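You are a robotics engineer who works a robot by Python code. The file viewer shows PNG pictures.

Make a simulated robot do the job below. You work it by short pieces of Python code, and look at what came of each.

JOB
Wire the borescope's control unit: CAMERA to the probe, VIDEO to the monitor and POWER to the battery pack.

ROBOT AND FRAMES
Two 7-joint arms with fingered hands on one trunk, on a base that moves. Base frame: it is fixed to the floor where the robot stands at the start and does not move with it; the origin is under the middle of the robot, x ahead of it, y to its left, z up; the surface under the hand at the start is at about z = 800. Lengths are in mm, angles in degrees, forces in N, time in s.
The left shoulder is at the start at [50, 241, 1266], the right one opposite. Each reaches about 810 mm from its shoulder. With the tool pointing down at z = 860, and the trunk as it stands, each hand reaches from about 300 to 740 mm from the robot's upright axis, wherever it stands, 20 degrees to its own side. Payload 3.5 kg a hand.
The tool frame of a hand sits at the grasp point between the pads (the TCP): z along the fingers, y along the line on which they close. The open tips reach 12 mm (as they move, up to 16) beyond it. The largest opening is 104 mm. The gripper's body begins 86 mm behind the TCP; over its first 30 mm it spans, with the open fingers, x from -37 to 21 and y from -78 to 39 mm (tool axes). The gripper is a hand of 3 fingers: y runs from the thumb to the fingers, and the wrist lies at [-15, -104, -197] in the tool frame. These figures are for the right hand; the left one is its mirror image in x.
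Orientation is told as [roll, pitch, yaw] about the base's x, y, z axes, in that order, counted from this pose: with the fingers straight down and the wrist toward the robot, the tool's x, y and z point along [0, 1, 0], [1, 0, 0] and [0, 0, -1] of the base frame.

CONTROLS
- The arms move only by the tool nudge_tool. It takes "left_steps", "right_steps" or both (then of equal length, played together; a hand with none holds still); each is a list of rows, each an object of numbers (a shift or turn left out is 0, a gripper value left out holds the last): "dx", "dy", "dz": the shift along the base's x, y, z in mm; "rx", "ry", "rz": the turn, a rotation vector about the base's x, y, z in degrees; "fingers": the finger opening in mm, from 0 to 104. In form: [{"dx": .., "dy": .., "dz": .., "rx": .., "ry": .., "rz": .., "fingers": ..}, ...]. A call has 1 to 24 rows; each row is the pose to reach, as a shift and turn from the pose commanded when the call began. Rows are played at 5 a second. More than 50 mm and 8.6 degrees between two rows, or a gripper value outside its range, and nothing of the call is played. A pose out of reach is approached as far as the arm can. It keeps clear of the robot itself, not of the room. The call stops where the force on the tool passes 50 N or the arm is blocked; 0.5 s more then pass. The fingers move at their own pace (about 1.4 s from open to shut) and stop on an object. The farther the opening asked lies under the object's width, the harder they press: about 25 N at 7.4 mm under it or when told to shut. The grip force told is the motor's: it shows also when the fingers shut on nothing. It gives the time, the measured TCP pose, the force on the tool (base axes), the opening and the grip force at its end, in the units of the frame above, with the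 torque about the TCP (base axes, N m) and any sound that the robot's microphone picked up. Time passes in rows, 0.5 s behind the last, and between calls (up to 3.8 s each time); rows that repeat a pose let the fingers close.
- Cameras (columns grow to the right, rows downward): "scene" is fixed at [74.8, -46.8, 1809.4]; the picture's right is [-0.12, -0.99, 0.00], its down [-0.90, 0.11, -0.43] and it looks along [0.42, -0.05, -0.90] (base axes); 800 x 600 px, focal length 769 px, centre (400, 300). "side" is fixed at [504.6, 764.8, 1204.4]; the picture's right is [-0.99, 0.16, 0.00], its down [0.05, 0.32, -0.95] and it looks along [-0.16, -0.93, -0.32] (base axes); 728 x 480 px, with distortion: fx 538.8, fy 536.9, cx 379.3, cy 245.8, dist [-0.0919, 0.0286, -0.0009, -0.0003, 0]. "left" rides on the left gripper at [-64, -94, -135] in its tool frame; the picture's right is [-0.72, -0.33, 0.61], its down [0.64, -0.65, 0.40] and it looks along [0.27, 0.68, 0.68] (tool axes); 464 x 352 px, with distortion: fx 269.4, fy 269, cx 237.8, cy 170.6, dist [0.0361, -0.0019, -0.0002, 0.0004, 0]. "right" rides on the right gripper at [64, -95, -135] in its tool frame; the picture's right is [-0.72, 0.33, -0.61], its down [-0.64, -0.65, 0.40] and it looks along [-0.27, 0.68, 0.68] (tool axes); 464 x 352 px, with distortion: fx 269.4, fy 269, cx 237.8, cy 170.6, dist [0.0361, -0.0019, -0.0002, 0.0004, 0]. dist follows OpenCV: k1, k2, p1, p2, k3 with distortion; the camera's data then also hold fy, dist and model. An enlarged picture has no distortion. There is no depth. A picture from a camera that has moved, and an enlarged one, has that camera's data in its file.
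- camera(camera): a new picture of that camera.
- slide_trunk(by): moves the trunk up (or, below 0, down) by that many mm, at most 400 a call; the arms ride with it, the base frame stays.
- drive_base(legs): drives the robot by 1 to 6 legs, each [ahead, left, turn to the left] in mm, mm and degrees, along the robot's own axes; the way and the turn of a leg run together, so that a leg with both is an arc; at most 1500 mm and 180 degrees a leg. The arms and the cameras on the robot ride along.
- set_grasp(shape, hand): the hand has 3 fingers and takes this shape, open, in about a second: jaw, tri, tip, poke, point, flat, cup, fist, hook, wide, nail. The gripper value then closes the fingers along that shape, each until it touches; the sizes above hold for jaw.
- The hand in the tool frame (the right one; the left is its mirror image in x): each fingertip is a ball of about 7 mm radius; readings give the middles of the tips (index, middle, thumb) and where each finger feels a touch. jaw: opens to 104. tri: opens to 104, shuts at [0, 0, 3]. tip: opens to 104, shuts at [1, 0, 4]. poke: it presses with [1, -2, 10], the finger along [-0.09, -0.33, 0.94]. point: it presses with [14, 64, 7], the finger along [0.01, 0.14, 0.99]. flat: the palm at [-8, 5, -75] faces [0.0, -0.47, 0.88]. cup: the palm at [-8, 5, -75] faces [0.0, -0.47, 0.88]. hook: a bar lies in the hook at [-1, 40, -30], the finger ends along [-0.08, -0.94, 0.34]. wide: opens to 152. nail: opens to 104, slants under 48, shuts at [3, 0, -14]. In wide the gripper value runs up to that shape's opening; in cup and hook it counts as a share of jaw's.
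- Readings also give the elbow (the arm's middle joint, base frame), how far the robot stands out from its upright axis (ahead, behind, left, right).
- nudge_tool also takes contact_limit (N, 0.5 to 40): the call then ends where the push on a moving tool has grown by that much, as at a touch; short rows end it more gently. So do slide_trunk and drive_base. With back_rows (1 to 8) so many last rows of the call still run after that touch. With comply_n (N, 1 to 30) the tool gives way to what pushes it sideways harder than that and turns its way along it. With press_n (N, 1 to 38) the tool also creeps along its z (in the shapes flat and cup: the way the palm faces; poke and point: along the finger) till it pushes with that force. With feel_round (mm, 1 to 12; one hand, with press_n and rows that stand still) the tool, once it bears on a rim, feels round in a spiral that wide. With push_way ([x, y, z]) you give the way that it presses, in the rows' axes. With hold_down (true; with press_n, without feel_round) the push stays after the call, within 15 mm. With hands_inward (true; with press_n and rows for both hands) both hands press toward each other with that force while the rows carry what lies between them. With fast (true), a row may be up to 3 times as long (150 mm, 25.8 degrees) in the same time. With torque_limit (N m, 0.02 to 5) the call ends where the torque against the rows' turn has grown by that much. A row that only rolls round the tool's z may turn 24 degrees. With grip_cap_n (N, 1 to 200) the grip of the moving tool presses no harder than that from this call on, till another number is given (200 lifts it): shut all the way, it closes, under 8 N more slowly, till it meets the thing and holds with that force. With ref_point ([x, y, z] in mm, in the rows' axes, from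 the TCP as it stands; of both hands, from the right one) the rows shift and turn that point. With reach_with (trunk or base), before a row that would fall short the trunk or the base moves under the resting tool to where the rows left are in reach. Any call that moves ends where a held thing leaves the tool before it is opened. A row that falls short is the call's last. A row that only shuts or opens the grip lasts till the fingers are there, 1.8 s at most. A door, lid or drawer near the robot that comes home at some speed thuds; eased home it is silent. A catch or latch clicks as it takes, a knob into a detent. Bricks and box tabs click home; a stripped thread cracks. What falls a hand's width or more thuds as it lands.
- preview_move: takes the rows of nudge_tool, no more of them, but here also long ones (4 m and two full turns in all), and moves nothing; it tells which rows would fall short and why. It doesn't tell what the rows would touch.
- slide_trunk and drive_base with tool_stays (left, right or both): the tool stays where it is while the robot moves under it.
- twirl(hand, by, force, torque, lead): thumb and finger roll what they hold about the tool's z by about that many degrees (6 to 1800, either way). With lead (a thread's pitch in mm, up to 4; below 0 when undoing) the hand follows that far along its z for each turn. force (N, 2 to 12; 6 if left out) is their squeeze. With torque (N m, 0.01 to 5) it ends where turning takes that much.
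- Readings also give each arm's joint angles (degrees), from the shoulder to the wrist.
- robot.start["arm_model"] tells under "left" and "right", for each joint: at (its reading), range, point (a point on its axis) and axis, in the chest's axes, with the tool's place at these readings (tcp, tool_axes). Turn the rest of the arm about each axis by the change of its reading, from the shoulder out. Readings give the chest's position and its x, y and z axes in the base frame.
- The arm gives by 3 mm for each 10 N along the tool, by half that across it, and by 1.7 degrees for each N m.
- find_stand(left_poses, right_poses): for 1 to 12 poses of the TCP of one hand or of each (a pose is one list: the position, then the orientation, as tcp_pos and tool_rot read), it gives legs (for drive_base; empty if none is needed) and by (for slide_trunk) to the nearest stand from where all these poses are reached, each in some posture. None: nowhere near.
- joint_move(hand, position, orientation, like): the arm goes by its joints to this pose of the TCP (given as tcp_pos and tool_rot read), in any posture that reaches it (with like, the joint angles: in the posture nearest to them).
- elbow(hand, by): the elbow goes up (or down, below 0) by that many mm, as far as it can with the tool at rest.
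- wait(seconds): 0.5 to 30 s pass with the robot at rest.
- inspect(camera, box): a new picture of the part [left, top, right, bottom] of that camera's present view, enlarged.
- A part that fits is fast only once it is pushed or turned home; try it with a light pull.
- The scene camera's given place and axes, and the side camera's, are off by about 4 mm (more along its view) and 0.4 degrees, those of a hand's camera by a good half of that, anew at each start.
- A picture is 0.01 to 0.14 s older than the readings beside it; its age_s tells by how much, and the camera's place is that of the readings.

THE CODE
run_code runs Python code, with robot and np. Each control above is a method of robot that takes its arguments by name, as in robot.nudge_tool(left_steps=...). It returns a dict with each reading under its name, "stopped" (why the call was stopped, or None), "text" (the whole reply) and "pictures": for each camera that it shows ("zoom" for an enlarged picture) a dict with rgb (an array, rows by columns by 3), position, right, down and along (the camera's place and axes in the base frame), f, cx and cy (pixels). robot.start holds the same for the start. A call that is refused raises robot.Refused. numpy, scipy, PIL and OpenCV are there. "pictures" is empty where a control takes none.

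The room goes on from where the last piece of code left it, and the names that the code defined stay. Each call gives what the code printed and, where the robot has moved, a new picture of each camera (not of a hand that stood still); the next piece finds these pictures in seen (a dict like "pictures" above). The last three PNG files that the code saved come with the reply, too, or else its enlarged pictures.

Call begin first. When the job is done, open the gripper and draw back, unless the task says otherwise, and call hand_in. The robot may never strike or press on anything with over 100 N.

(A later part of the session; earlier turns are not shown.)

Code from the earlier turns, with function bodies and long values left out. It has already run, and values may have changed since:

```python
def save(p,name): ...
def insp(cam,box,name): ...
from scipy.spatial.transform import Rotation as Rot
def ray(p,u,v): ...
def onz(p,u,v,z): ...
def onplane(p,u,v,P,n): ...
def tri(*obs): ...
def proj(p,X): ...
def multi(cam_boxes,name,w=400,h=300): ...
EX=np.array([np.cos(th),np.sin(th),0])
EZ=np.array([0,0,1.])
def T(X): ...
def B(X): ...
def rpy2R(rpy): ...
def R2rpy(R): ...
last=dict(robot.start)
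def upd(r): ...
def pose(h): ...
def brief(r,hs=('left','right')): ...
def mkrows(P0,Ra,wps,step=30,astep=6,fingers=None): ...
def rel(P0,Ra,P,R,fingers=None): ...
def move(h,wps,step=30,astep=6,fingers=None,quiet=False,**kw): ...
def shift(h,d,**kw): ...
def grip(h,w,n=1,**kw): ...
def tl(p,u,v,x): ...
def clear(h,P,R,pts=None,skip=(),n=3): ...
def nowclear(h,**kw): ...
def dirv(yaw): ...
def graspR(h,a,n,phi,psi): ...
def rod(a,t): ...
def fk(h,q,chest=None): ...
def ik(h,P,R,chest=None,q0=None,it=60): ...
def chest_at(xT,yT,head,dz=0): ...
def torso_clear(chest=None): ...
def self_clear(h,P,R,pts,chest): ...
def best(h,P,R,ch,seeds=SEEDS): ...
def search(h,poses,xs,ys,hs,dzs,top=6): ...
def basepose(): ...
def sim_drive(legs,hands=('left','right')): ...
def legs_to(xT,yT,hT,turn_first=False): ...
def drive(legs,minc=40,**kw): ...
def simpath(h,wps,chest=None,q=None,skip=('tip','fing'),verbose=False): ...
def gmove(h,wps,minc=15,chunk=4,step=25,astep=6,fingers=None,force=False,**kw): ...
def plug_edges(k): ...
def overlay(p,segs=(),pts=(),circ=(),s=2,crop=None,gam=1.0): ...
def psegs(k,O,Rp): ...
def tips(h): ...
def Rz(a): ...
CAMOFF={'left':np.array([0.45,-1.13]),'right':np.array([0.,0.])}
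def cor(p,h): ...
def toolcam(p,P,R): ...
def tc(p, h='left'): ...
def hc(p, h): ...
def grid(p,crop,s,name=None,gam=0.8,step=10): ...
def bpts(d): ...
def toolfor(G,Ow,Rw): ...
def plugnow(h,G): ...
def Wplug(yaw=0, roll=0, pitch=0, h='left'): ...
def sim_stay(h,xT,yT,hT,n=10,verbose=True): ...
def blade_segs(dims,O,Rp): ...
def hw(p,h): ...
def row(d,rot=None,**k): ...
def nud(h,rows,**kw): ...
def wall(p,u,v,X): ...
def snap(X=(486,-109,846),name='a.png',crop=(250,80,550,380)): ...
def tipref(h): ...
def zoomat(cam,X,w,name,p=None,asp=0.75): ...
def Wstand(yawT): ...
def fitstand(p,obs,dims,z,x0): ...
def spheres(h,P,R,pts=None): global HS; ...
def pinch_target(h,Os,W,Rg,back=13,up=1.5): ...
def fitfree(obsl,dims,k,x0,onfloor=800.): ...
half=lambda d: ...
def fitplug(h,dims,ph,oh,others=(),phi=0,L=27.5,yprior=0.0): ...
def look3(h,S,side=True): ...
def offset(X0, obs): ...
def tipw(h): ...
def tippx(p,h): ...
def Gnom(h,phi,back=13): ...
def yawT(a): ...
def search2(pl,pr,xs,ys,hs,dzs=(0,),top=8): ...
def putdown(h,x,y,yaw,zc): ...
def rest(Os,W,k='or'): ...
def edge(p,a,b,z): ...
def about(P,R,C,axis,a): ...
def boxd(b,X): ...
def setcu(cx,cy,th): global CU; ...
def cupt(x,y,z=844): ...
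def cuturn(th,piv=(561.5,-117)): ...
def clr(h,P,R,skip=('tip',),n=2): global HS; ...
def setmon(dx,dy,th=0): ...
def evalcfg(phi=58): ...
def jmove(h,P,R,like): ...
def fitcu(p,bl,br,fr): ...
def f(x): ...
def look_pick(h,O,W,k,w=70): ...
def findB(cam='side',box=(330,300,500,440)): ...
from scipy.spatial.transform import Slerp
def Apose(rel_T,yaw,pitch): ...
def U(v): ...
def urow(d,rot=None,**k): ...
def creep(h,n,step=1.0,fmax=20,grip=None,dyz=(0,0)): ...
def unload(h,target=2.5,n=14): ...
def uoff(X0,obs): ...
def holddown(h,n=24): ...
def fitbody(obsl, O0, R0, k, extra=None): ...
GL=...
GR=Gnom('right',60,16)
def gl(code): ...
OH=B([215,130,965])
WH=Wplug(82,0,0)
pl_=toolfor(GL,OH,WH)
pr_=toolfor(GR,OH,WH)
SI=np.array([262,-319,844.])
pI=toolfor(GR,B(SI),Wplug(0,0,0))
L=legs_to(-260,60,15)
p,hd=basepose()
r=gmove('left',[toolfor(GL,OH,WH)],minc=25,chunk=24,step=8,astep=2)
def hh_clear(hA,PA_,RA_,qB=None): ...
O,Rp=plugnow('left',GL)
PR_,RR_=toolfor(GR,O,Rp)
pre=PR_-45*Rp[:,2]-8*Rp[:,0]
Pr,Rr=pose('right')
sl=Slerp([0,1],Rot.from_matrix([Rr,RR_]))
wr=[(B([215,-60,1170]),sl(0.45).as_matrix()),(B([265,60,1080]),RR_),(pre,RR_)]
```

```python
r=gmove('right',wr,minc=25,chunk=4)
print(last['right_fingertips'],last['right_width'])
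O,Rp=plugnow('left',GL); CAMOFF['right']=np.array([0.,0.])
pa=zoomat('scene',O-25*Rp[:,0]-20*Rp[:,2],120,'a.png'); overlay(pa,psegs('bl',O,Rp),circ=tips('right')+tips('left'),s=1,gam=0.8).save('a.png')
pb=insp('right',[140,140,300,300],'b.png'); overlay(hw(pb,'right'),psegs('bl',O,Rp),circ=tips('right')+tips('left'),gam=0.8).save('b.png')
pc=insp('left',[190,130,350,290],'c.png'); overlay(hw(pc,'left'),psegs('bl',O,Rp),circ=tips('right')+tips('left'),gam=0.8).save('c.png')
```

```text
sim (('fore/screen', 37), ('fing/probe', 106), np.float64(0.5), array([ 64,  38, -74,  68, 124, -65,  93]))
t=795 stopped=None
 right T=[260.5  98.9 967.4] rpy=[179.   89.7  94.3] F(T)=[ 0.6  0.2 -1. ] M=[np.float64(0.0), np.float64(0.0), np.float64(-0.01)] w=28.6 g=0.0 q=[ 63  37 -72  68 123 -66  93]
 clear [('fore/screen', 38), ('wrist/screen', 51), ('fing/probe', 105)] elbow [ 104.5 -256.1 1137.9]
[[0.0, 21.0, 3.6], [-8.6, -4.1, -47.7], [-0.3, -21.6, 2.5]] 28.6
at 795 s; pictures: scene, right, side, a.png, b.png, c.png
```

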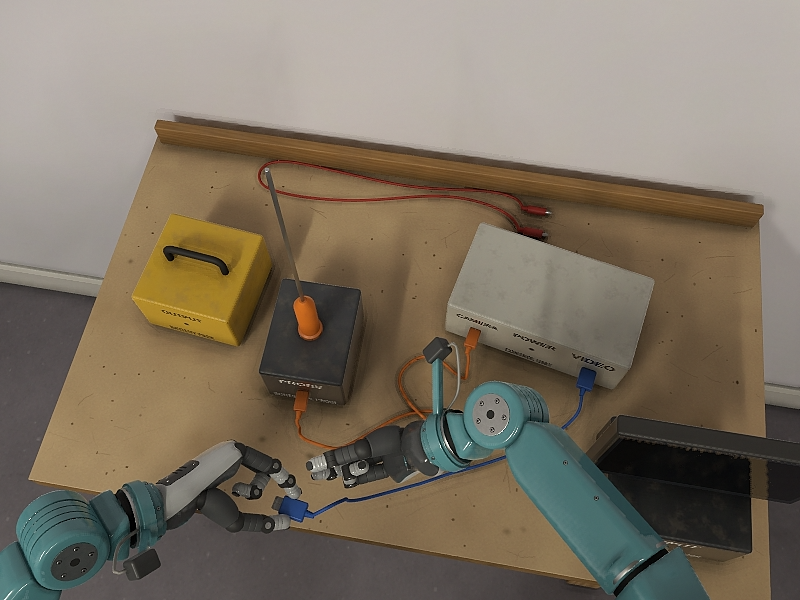

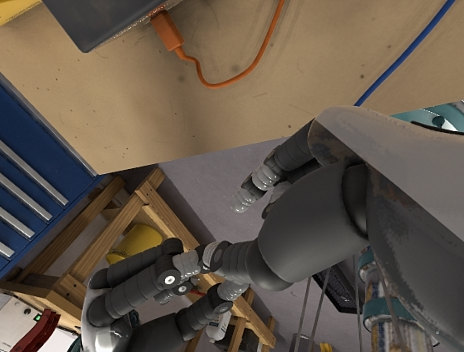

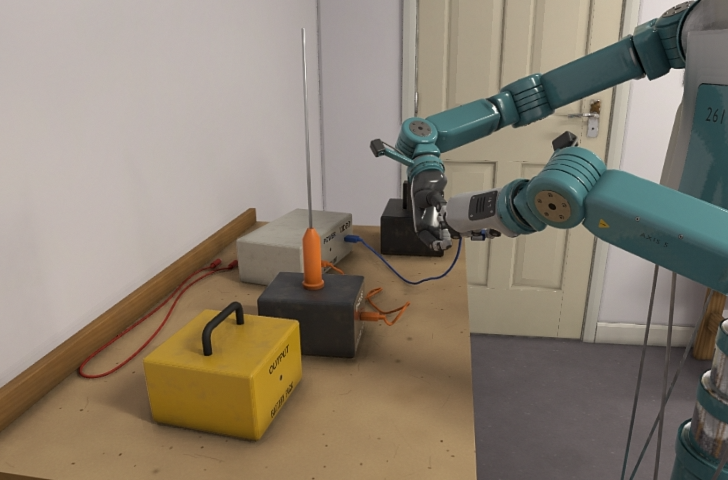

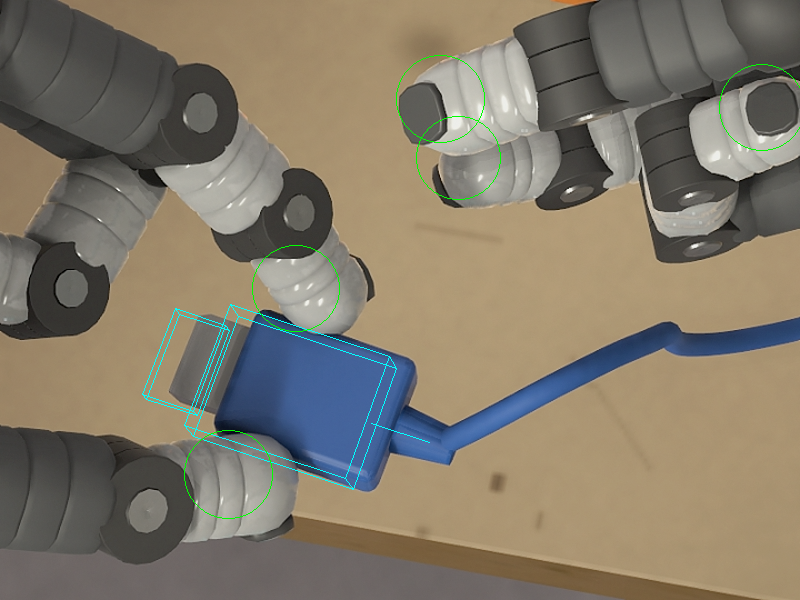

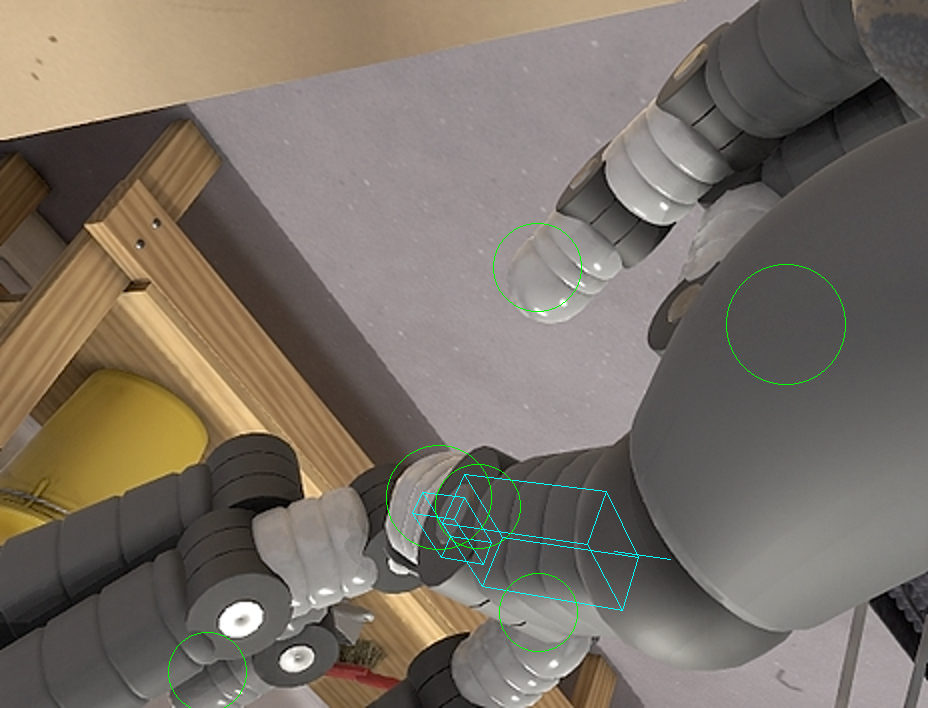

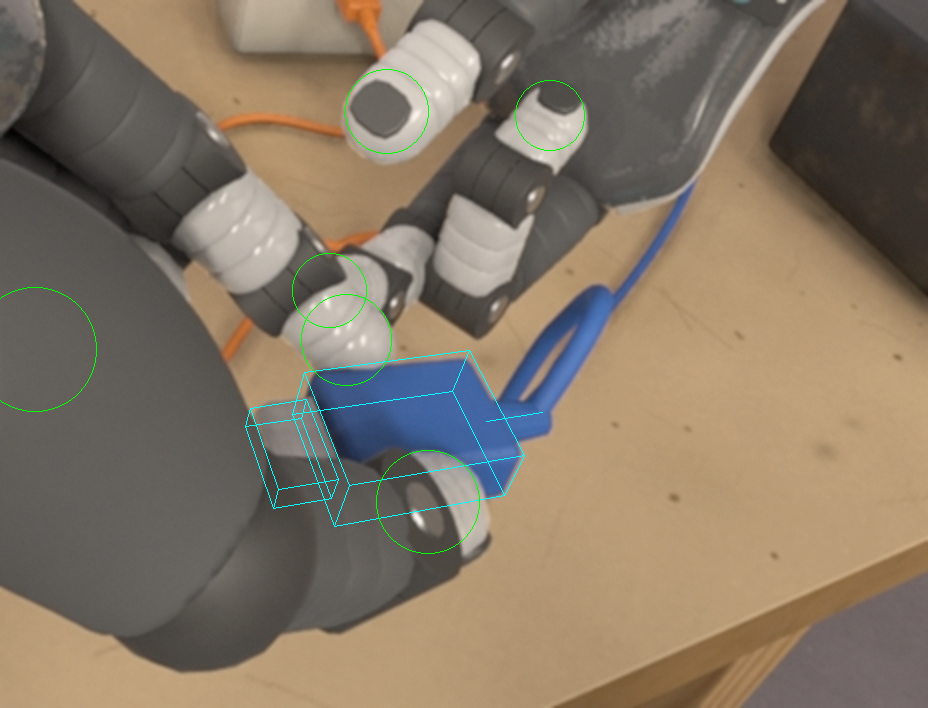

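```python
CAMOFF['right']=np.array([2.2,2.0])
O,Rp=plugnow('left',GL); aH,nH,wH=Rp.T
def hlook():
    O,Rp=plugnow('left',GL)
    pa=zoomat('scene',O-22*Rp[:,0]-5*Rp[:,2],90,'a.png'); overlay(pa,psegs('bl',O,Rp),circ=tips('right'),s=1,gam=0.8).save('a.png')
    pb=insp('right',[155,170,275,280],'b.png'); overlay(hw(pb,'right'),psegs('bl',O,Rp),circ=tips('right'),gam=0.8).save('b.png')
    pc=insp('left',[210,170,330,280],'c.png'); overlay(hw(pc,'left'),psegs('bl',O,Rp),circ=tips('right'),gam=0.8).save('c.png')
    return pa,pb,pc
r=nud('right',[row(T(wH*s)) for s in np.linspace(3,45,15)]+[row(T(wH*45+aH*s)) for s in (2,4,5.5)],contact_limit=2)
pa,pb,pc=hlook()
```

```text
t=798 stopped=None
 right T=[215.9 109.5 965.9] rpy=[-167.4   89.8  108.2] F(T)=[ 0.5 -0.  -0.2] M=[np.float64(0.0), np.float64(0.0), np.float64(0.04)] w=28.6 g=0.2 q=[ 62  42 -76  82 121 -58 100]
at 799 s; pictures: scene, right, side, a.png, b.png, c.png
```

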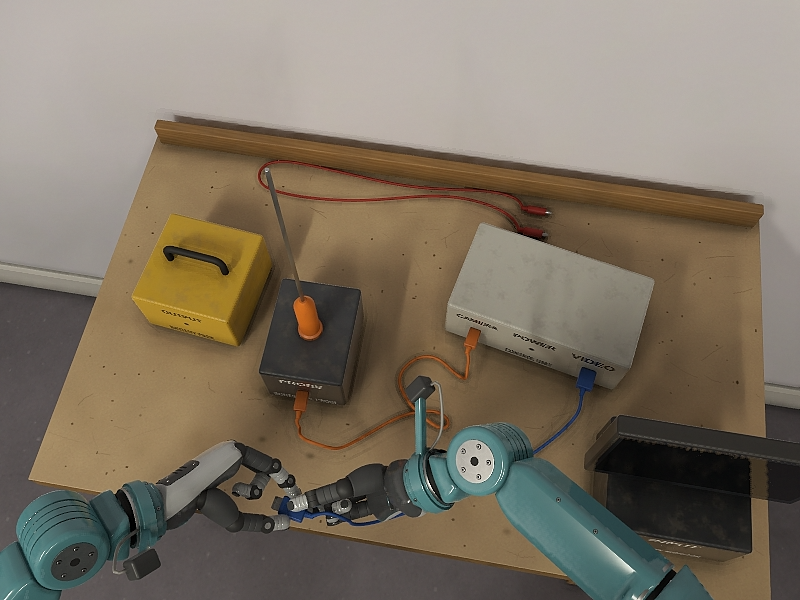

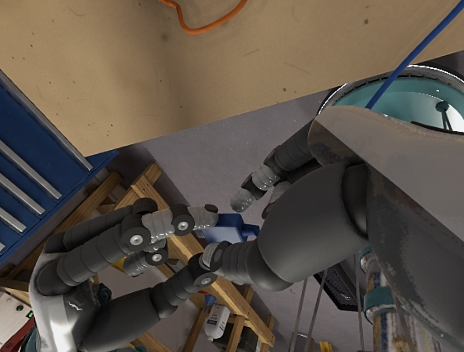

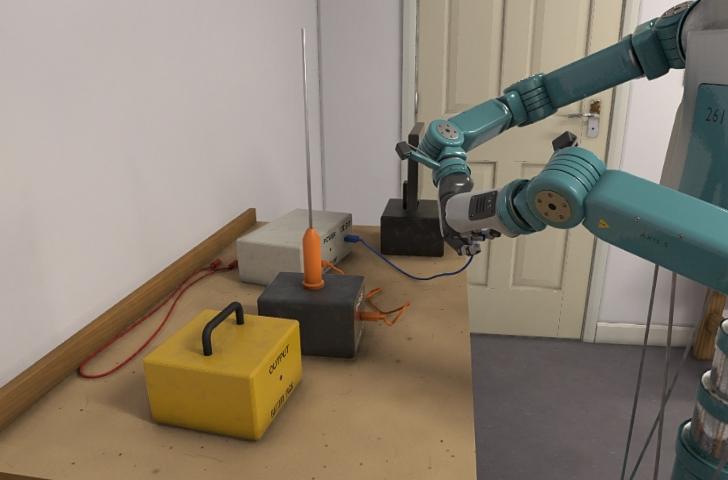

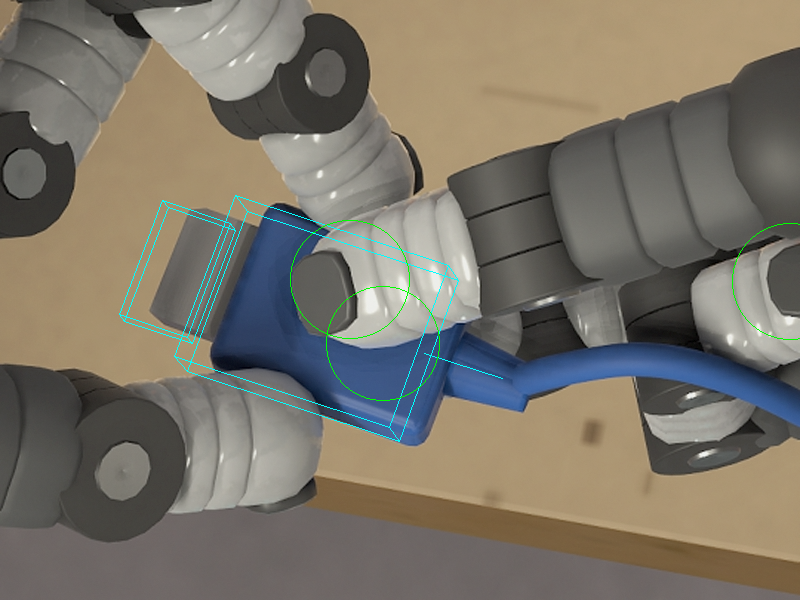

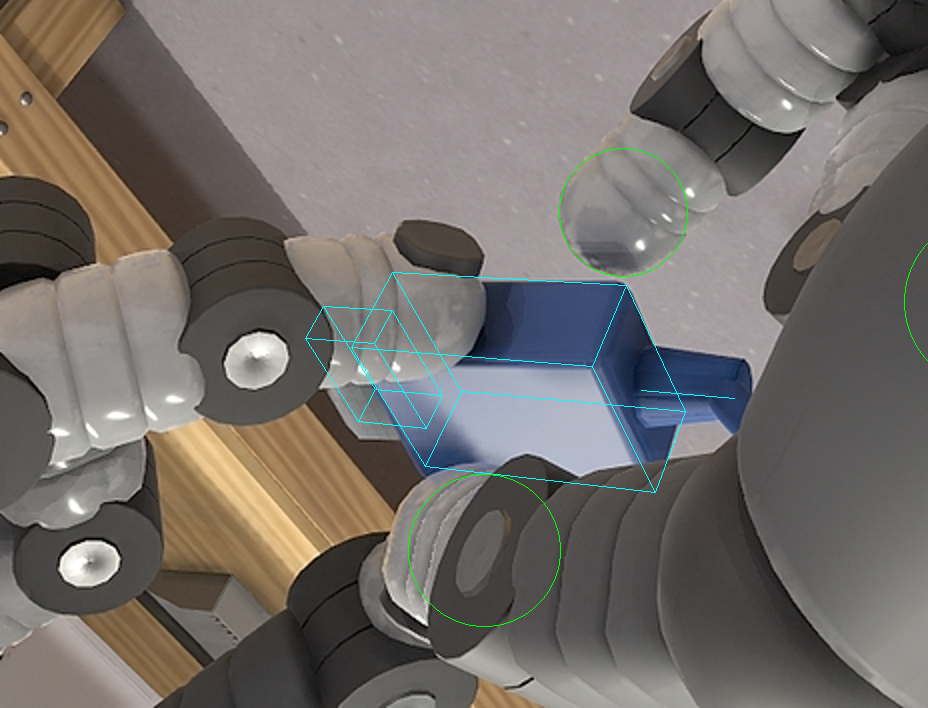

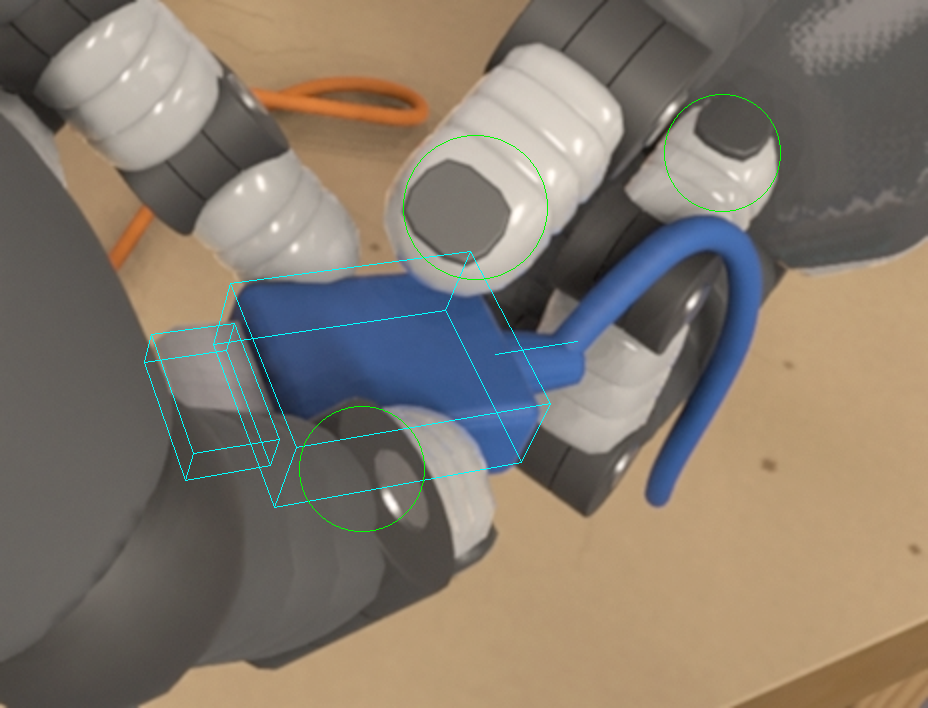

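```python
r=nud('right',[row(T(wH*s+aH*s*0.3)) for s in (1,2,2.6,2.6)],contact_limit=2)
r=nud('right',[row([0,0,0],fingers=0)]*4,grip_cap_n=6)
r=nud('right',[row([0,0,0],fingers=0)]*3,grip_cap_n=14)
print(last['right_fingertips'],last['left_fingertips'],T(last['left_wrist_force']))
pa,pb,pc=hlook()
```

```text
t=800 stopped=None
 right T=[214.2 110.3 965.8] rpy=[-173.2   89.8  102.3] F(T)=[-0.2 -0.2 -0.3] M=[np.float64(-0.01), np.float64(0.01), np.float64(0.04)] w=28.6 g=0.1 q=[ 62  42 -76  82 121 -57 100]
t=801 stopped=None
 right T=[214.4 110.  965.8] rpy=[-168.    89.8  107.5] F(T)=[-0.  -0.6  0.2] M=[np.float64(0.0), np.float64(-0.03), np.float64(0.02)] w=0.1 g=6.0 q=[ 62  42 -76  82 121 -57 100]
   right_mean force [ 0.5 -0.5  0. ]
   right_touch [[0.9, 5.1, 5.1], None, [-0.7, -5.5, 4.1]]
t=802 stopped=None
 right T=[214.2 110.1 965.6] rpy=[-175.    89.7  100.4] F(T)=[ 0.8 -0.2 -0.1] M=[np.float64(-0.02), np.float64(-0.01), np.float64(-0.01)] w=0.1 g=13.3 q=[ 62  42 -76  82 121 -57 100]
   right_mean force [ 0.9 -0.4  0. ]
   right_touch [[-0.5, 4.4, 5.4], None, [-0.3, -5.5, 4.2]]
[[1.0, 8.3, 5.3], [-8.7, -3.3, -57.9], [-0.7, -11.1, 3.6]] [[-1.9, 13.0, 4.6], [7.6, -3.3, -56.1], [-0.4, -19.5, 2.8]] [-1.5  1.8 -0.1]
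at 802 s; pictures: scene, right, side, a.png, b.png, c.png
```

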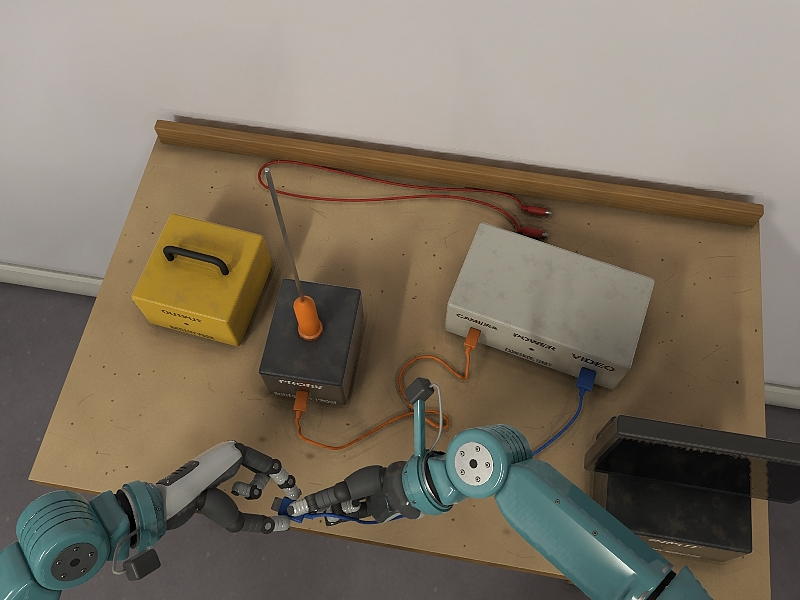

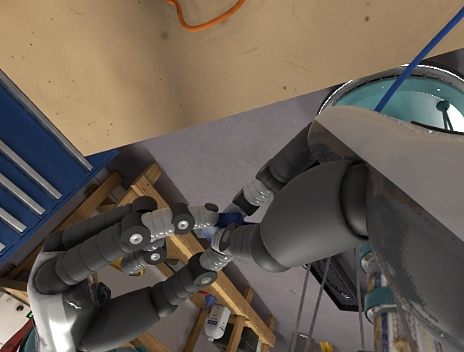

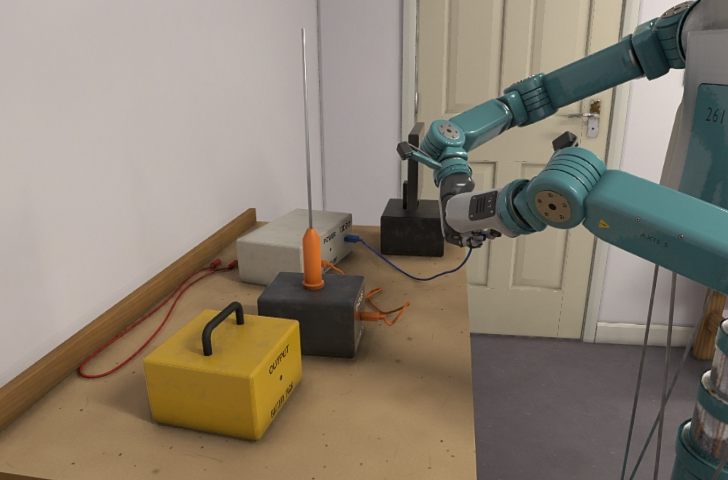

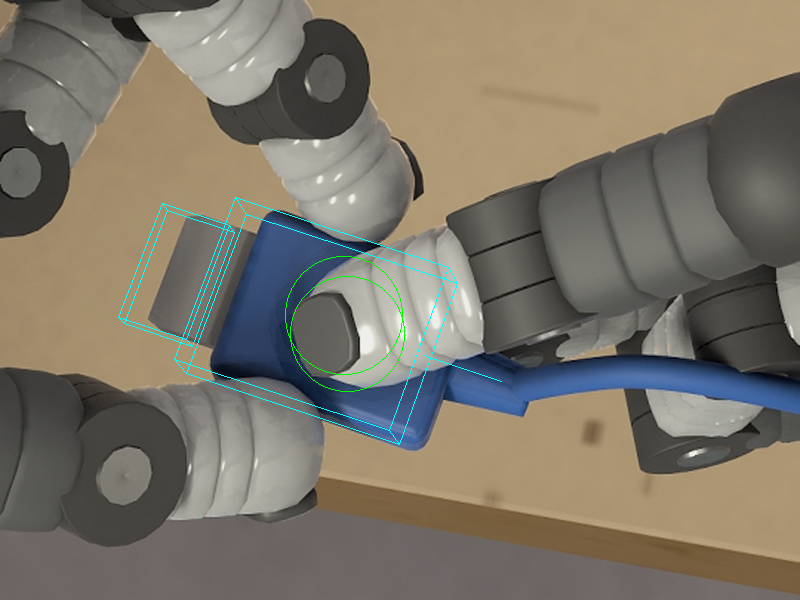

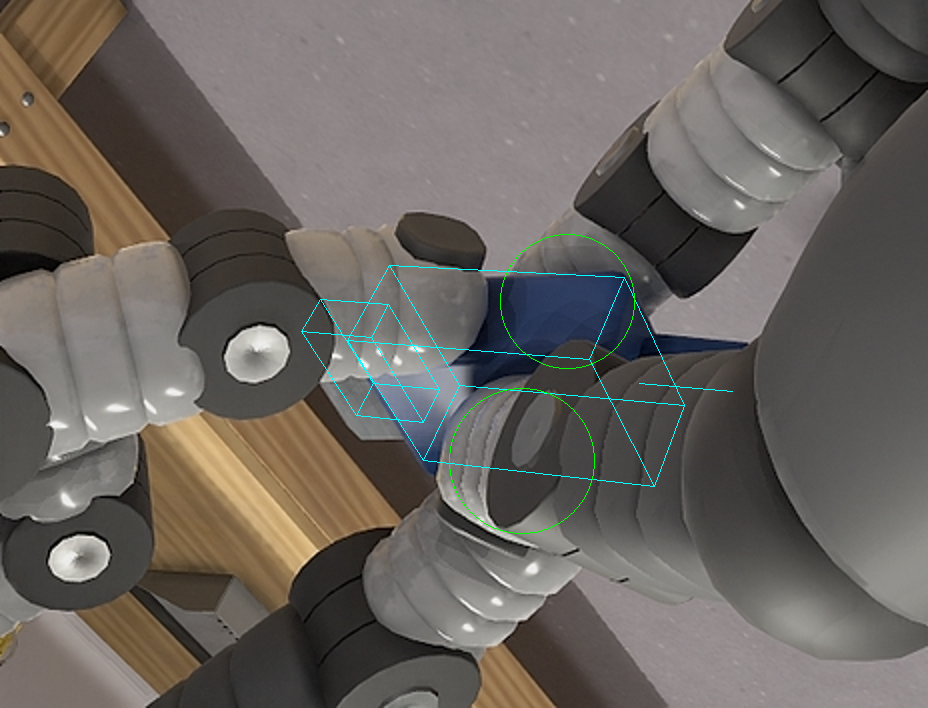

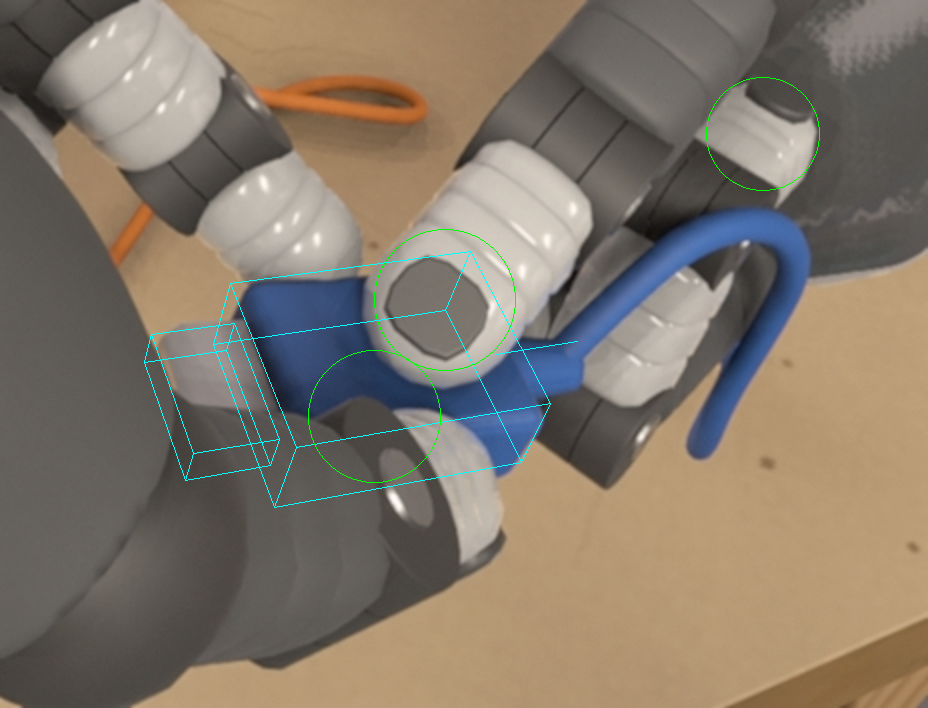

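```python
import inspect as _i
import dis
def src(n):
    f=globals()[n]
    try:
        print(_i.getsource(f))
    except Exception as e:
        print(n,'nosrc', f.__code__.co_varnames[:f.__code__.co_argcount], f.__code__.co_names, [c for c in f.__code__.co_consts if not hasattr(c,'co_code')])
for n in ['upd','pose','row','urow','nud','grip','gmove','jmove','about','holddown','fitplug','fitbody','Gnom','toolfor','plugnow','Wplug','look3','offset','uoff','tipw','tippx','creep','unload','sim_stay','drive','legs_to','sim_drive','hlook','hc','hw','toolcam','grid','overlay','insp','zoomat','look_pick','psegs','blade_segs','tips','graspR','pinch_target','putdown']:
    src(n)
```

```text
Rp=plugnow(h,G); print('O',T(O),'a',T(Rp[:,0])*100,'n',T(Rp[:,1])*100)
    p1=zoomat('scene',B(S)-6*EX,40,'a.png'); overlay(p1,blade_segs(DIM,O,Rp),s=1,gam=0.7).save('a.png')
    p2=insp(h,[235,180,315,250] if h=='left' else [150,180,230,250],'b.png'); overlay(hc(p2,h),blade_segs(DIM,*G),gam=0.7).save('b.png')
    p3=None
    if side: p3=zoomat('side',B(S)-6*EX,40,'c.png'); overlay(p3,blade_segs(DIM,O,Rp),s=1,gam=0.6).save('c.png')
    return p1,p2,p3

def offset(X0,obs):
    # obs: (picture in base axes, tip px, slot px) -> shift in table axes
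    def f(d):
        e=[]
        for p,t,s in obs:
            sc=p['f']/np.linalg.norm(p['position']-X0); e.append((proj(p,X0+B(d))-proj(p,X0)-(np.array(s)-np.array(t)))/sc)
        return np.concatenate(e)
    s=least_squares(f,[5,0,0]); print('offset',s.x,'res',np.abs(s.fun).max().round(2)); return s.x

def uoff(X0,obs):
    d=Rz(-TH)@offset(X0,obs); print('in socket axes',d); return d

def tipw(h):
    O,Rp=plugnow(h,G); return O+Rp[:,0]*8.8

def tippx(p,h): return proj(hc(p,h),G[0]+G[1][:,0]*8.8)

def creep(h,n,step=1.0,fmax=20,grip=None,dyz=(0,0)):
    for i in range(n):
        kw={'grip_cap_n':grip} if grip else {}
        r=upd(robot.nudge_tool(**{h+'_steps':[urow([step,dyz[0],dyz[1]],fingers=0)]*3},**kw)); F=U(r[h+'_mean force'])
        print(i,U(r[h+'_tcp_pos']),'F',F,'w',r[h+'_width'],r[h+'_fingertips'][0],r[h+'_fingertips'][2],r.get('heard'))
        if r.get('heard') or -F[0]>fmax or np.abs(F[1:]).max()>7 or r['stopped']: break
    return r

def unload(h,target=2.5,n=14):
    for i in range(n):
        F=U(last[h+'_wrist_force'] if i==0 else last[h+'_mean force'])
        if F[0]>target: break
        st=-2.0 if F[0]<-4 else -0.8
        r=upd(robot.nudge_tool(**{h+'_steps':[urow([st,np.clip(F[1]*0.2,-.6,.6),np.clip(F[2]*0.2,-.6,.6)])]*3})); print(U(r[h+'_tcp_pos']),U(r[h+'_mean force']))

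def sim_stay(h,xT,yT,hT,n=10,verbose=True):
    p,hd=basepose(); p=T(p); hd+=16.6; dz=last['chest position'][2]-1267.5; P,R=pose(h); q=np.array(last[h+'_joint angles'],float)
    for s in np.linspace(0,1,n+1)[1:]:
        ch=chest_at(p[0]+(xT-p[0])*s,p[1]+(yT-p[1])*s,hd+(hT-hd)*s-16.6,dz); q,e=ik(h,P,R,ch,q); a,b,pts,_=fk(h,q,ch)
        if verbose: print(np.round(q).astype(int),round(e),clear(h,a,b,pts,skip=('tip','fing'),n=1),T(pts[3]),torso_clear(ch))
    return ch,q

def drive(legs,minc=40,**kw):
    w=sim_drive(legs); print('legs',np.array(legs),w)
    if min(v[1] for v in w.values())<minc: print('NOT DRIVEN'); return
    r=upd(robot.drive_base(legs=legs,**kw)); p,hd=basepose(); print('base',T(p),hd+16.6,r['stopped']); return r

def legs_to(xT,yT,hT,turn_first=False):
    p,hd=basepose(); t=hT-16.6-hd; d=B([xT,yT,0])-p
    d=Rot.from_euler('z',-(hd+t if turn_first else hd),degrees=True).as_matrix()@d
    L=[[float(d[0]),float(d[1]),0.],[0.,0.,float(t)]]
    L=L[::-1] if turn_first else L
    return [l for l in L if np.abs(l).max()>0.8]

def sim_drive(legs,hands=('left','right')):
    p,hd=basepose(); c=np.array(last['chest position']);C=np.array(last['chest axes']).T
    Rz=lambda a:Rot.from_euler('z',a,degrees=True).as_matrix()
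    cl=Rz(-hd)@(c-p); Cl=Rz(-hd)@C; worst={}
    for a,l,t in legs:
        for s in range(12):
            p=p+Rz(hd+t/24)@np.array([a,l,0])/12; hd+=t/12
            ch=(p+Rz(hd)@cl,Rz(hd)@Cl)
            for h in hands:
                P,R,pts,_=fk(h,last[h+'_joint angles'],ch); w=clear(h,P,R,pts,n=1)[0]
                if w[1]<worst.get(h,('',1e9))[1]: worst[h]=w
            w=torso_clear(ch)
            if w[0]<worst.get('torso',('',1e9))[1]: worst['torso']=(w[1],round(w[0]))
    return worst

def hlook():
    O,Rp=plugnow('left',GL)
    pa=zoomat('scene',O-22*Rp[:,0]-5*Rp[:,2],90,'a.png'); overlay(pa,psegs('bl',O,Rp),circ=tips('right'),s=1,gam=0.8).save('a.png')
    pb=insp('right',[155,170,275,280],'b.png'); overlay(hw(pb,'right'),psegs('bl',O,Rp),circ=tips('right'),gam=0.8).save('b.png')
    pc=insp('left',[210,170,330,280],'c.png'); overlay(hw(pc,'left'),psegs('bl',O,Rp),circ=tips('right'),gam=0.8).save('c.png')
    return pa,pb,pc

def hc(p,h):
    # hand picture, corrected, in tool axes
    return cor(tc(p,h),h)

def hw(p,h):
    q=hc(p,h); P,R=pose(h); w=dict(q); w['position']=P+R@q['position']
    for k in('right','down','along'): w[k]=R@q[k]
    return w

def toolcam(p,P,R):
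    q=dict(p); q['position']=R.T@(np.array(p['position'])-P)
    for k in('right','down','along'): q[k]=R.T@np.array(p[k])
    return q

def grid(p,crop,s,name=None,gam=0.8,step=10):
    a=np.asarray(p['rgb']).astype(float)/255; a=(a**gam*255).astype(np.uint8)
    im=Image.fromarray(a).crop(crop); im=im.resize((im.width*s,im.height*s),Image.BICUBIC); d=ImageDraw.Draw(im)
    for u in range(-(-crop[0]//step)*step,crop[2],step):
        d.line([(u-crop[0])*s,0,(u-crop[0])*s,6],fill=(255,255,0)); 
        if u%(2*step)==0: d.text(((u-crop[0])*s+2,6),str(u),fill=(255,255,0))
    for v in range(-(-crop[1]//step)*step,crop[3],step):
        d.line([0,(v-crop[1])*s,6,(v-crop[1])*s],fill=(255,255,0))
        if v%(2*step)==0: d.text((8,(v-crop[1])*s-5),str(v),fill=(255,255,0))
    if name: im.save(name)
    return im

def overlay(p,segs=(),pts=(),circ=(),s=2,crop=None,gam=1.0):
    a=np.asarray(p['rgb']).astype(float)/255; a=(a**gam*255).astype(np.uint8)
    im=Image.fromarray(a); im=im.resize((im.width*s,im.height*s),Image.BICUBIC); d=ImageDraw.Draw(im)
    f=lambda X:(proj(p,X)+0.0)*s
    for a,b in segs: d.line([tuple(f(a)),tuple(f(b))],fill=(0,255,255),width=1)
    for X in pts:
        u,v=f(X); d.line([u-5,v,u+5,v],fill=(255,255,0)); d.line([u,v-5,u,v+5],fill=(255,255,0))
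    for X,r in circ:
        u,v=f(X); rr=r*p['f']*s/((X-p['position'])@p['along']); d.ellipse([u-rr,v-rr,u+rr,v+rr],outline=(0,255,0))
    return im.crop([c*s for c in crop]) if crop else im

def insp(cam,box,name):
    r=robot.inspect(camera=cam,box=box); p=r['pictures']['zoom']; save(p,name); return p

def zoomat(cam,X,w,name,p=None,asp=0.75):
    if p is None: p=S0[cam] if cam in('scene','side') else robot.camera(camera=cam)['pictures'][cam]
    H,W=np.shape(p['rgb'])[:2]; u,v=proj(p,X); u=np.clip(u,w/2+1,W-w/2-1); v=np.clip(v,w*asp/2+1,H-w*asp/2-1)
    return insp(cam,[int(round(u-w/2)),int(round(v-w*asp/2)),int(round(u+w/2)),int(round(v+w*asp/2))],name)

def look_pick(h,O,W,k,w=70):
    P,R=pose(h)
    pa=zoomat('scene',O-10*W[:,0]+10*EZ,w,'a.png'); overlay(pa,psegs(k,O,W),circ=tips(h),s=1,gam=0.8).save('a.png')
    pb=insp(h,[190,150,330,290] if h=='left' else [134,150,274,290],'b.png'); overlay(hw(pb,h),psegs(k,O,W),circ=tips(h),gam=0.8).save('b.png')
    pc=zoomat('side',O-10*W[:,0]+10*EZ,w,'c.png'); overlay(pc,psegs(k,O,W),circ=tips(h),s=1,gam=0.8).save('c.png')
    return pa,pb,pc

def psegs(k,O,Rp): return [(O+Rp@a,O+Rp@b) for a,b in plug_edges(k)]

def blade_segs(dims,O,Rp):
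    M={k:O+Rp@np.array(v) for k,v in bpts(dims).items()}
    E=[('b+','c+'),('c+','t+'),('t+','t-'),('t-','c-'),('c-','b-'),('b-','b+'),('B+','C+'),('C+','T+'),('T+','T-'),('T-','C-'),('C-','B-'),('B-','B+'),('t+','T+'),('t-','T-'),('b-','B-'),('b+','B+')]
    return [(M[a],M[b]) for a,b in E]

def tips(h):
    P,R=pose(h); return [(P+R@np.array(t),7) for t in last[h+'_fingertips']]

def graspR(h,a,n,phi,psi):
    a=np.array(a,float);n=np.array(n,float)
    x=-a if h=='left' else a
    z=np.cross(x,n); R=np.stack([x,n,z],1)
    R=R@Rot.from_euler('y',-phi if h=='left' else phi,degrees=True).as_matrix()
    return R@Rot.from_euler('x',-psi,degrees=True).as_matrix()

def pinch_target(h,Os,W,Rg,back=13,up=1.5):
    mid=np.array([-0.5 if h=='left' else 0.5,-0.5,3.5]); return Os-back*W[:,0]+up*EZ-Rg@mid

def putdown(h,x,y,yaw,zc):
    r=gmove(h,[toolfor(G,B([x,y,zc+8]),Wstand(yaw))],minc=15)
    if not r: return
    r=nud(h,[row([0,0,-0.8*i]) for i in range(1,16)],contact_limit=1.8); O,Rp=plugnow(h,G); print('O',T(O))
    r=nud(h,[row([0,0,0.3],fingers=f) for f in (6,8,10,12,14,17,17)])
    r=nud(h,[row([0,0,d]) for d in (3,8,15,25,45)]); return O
at 802 s; pictures: none, as the robot has not moved
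```

```python
r=nud('left',[{'fingers':f} for f in (20,24,28,32,32)])
print(last['right_width'],last['right_fingertips'],last['right_touch'],last['right_wrist_force'])
P,R=pose('left'); print(T(P),T(R[:,2])*100)
P,R=pose('right'); print(T(P),T(R[:,0])*100,T(R[:,1])*100,T(R[:,2])*100)
pa,pb,pc=hlook()
```

```text
t=804 stopped=None
 left T=[215.9 125.4 972.2] rpy=[-52.3   0.4 -24.1] F(T)=[-0.8  0.6  0.6] M=[np.float64(0.01), np.float64(-0.01), np.float64(-0.01)] w=30.3 g=0.0 q=[ 40  18 -46  91  65 -49  35]
   left_mean force [-0.3 -0.   0.1]
0.1 [[1.0, 8.3, 5.3], [-8.7, -3.3, -57.9], [-0.7, -11.1, 3.6]] [[0.3, 4.3, 4.8], None, [-1.1, -6.5, 3.6]] [0.2, -0.1, 0.4]
[215.9 125.4 972.2] [-10.8 -78.4 -61.2]
[213.7 110.2 965.5] [92.7 37.6 -0.1] [  -0.3    0.4 -100. ] [-37.6  92.7   0.5]
at 804 s; pictures: scene, right, left, side, a.png, b.png, c.png
```

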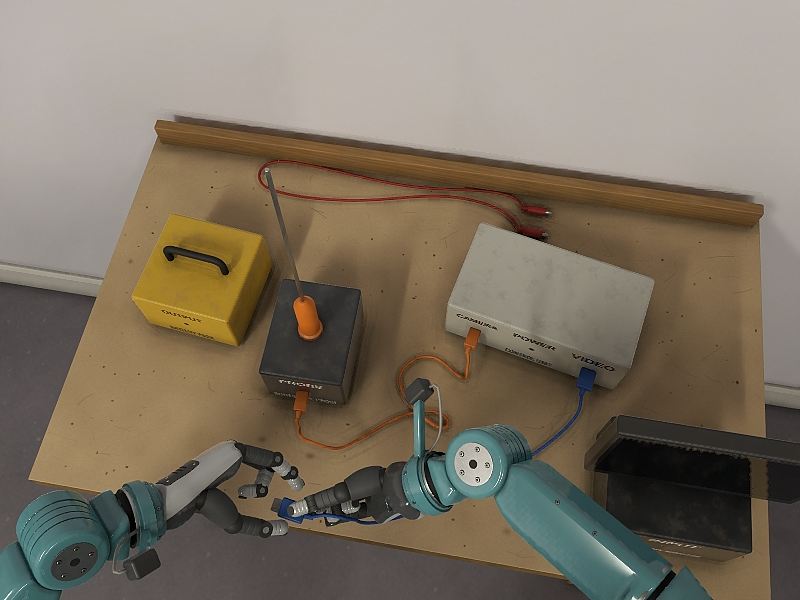

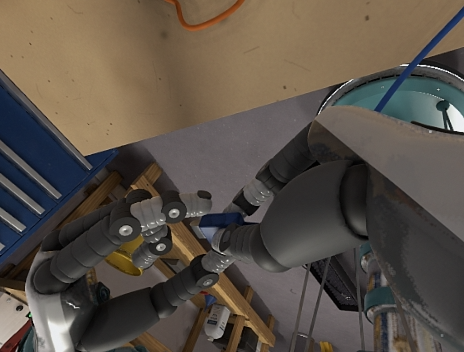

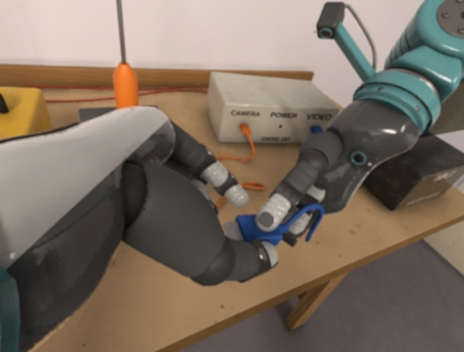

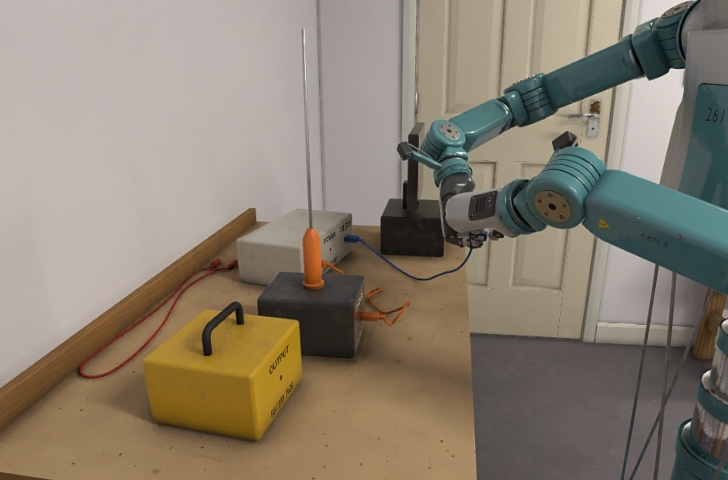

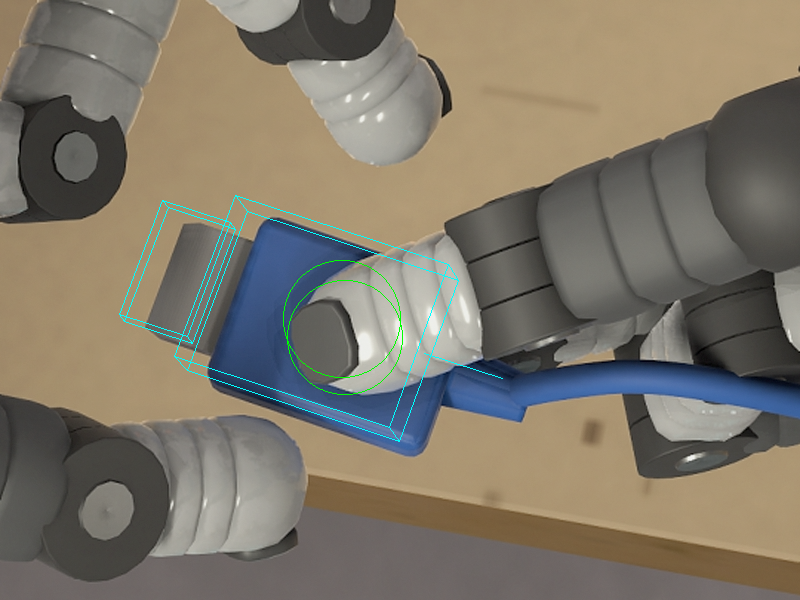

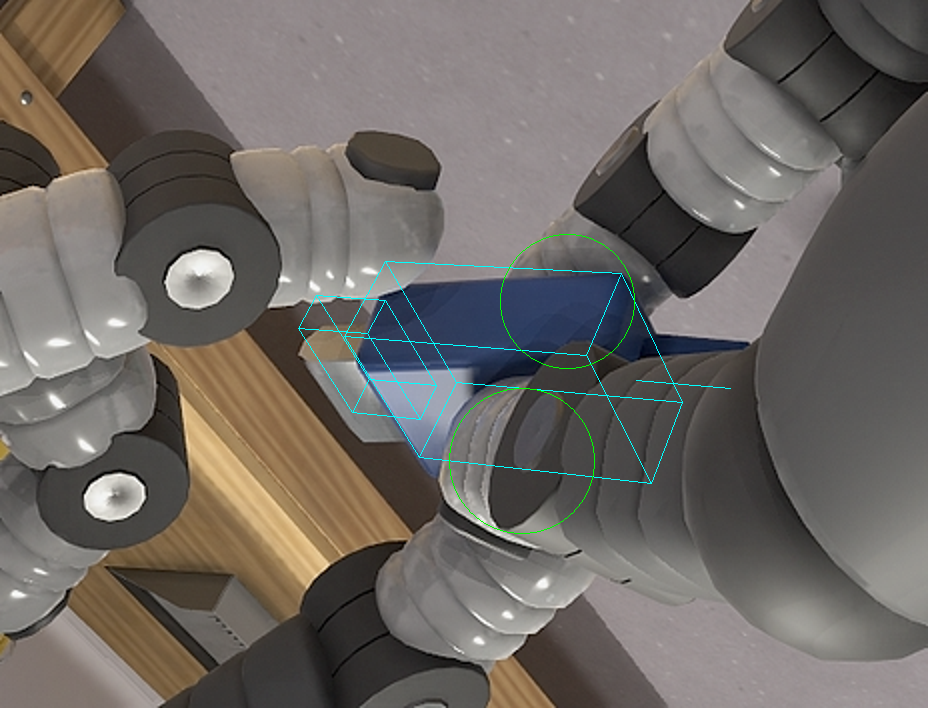

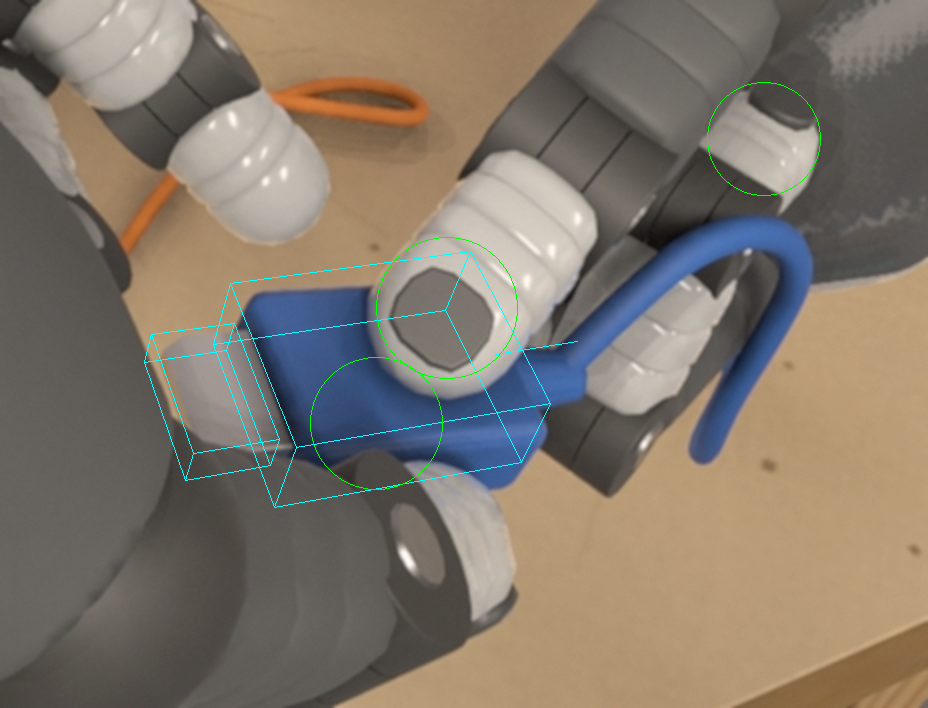

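```python
P,R=pose('left')
r=gmove('left',[(P-25*R[:,2],None),(P-25*R[:,2]+B([0,90,60]),None)],minc=20,step=12)
print(last['right_width'],last['right_fingertips'],last['right_touch'],last['right_wrist_force'])
GR=Gnom('right',60,16); G=GR
O,Rp=plugnow('right',G); print(T(O),T(Rp[:,0]),T(Rp[:,1]),T(Rp[:,2]))
pa=zoomat('scene',O-10*Rp[:,0],50,'a.png'); overlay(pa,psegs('bl',O,Rp),circ=tips('right'),s=1,gam=0.8).save('a.png')
pb=insp('right',[175,190,255,260],'b.png'); overlay(hc(pb,'right'),psegs('bl',*G),s=1,gam=0.8).save('b.png')
pc=zoomat('left',O-10*Rp[:,0],70,'c.png'); overlay(hw(pc,'left'),psegs('bl',O,Rp),circ=tips('right'),s=1,gam=0.8).save('c.png')
print(np.shape(pb['rgb']),np.shape(pc['rgb']))
```

```text
sim (('hand/probe', 192), ('fing/orpr', 160), np.float64(0.2), array([ 46,  31, -37,  95,  81, -59,  30]))
t=809 stopped=None
 left T=[ 218.6  235.6 1047. ] rpy=[-52.3   0.4 -24.1] F(T)=[-0.3 -0.3  0. ] M=[np.float64(-0.02), np.float64(0.01), np.float64(0.01)] w=30.4 g=0.0 q=[ 46  31 -38  95  82 -58  30]
 clear [('fing/rod', 209), ('fing/probe', 215), ('tip/probe', 215)] elbow [-119.9  494.5 1077.9]
0.1 [[1.0, 8.3, 5.3], [-8.7, -3.3, -57.9], [-0.7, -11.1, 3.6]] [[0.9, 5.1, 5.5], None, [-1.1, -6.1, 4.5]] [0.3, 0.8, 0.5]
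[214.6 129.5 965.6] [0.1 1.  0. ] [-0.  0. -1.] [-1.   0.1  0. ]
(354, 464, 3) (354, 464, 3)
at 809 s; pictures: scene, left, side, a.png, b.png, c.png
```

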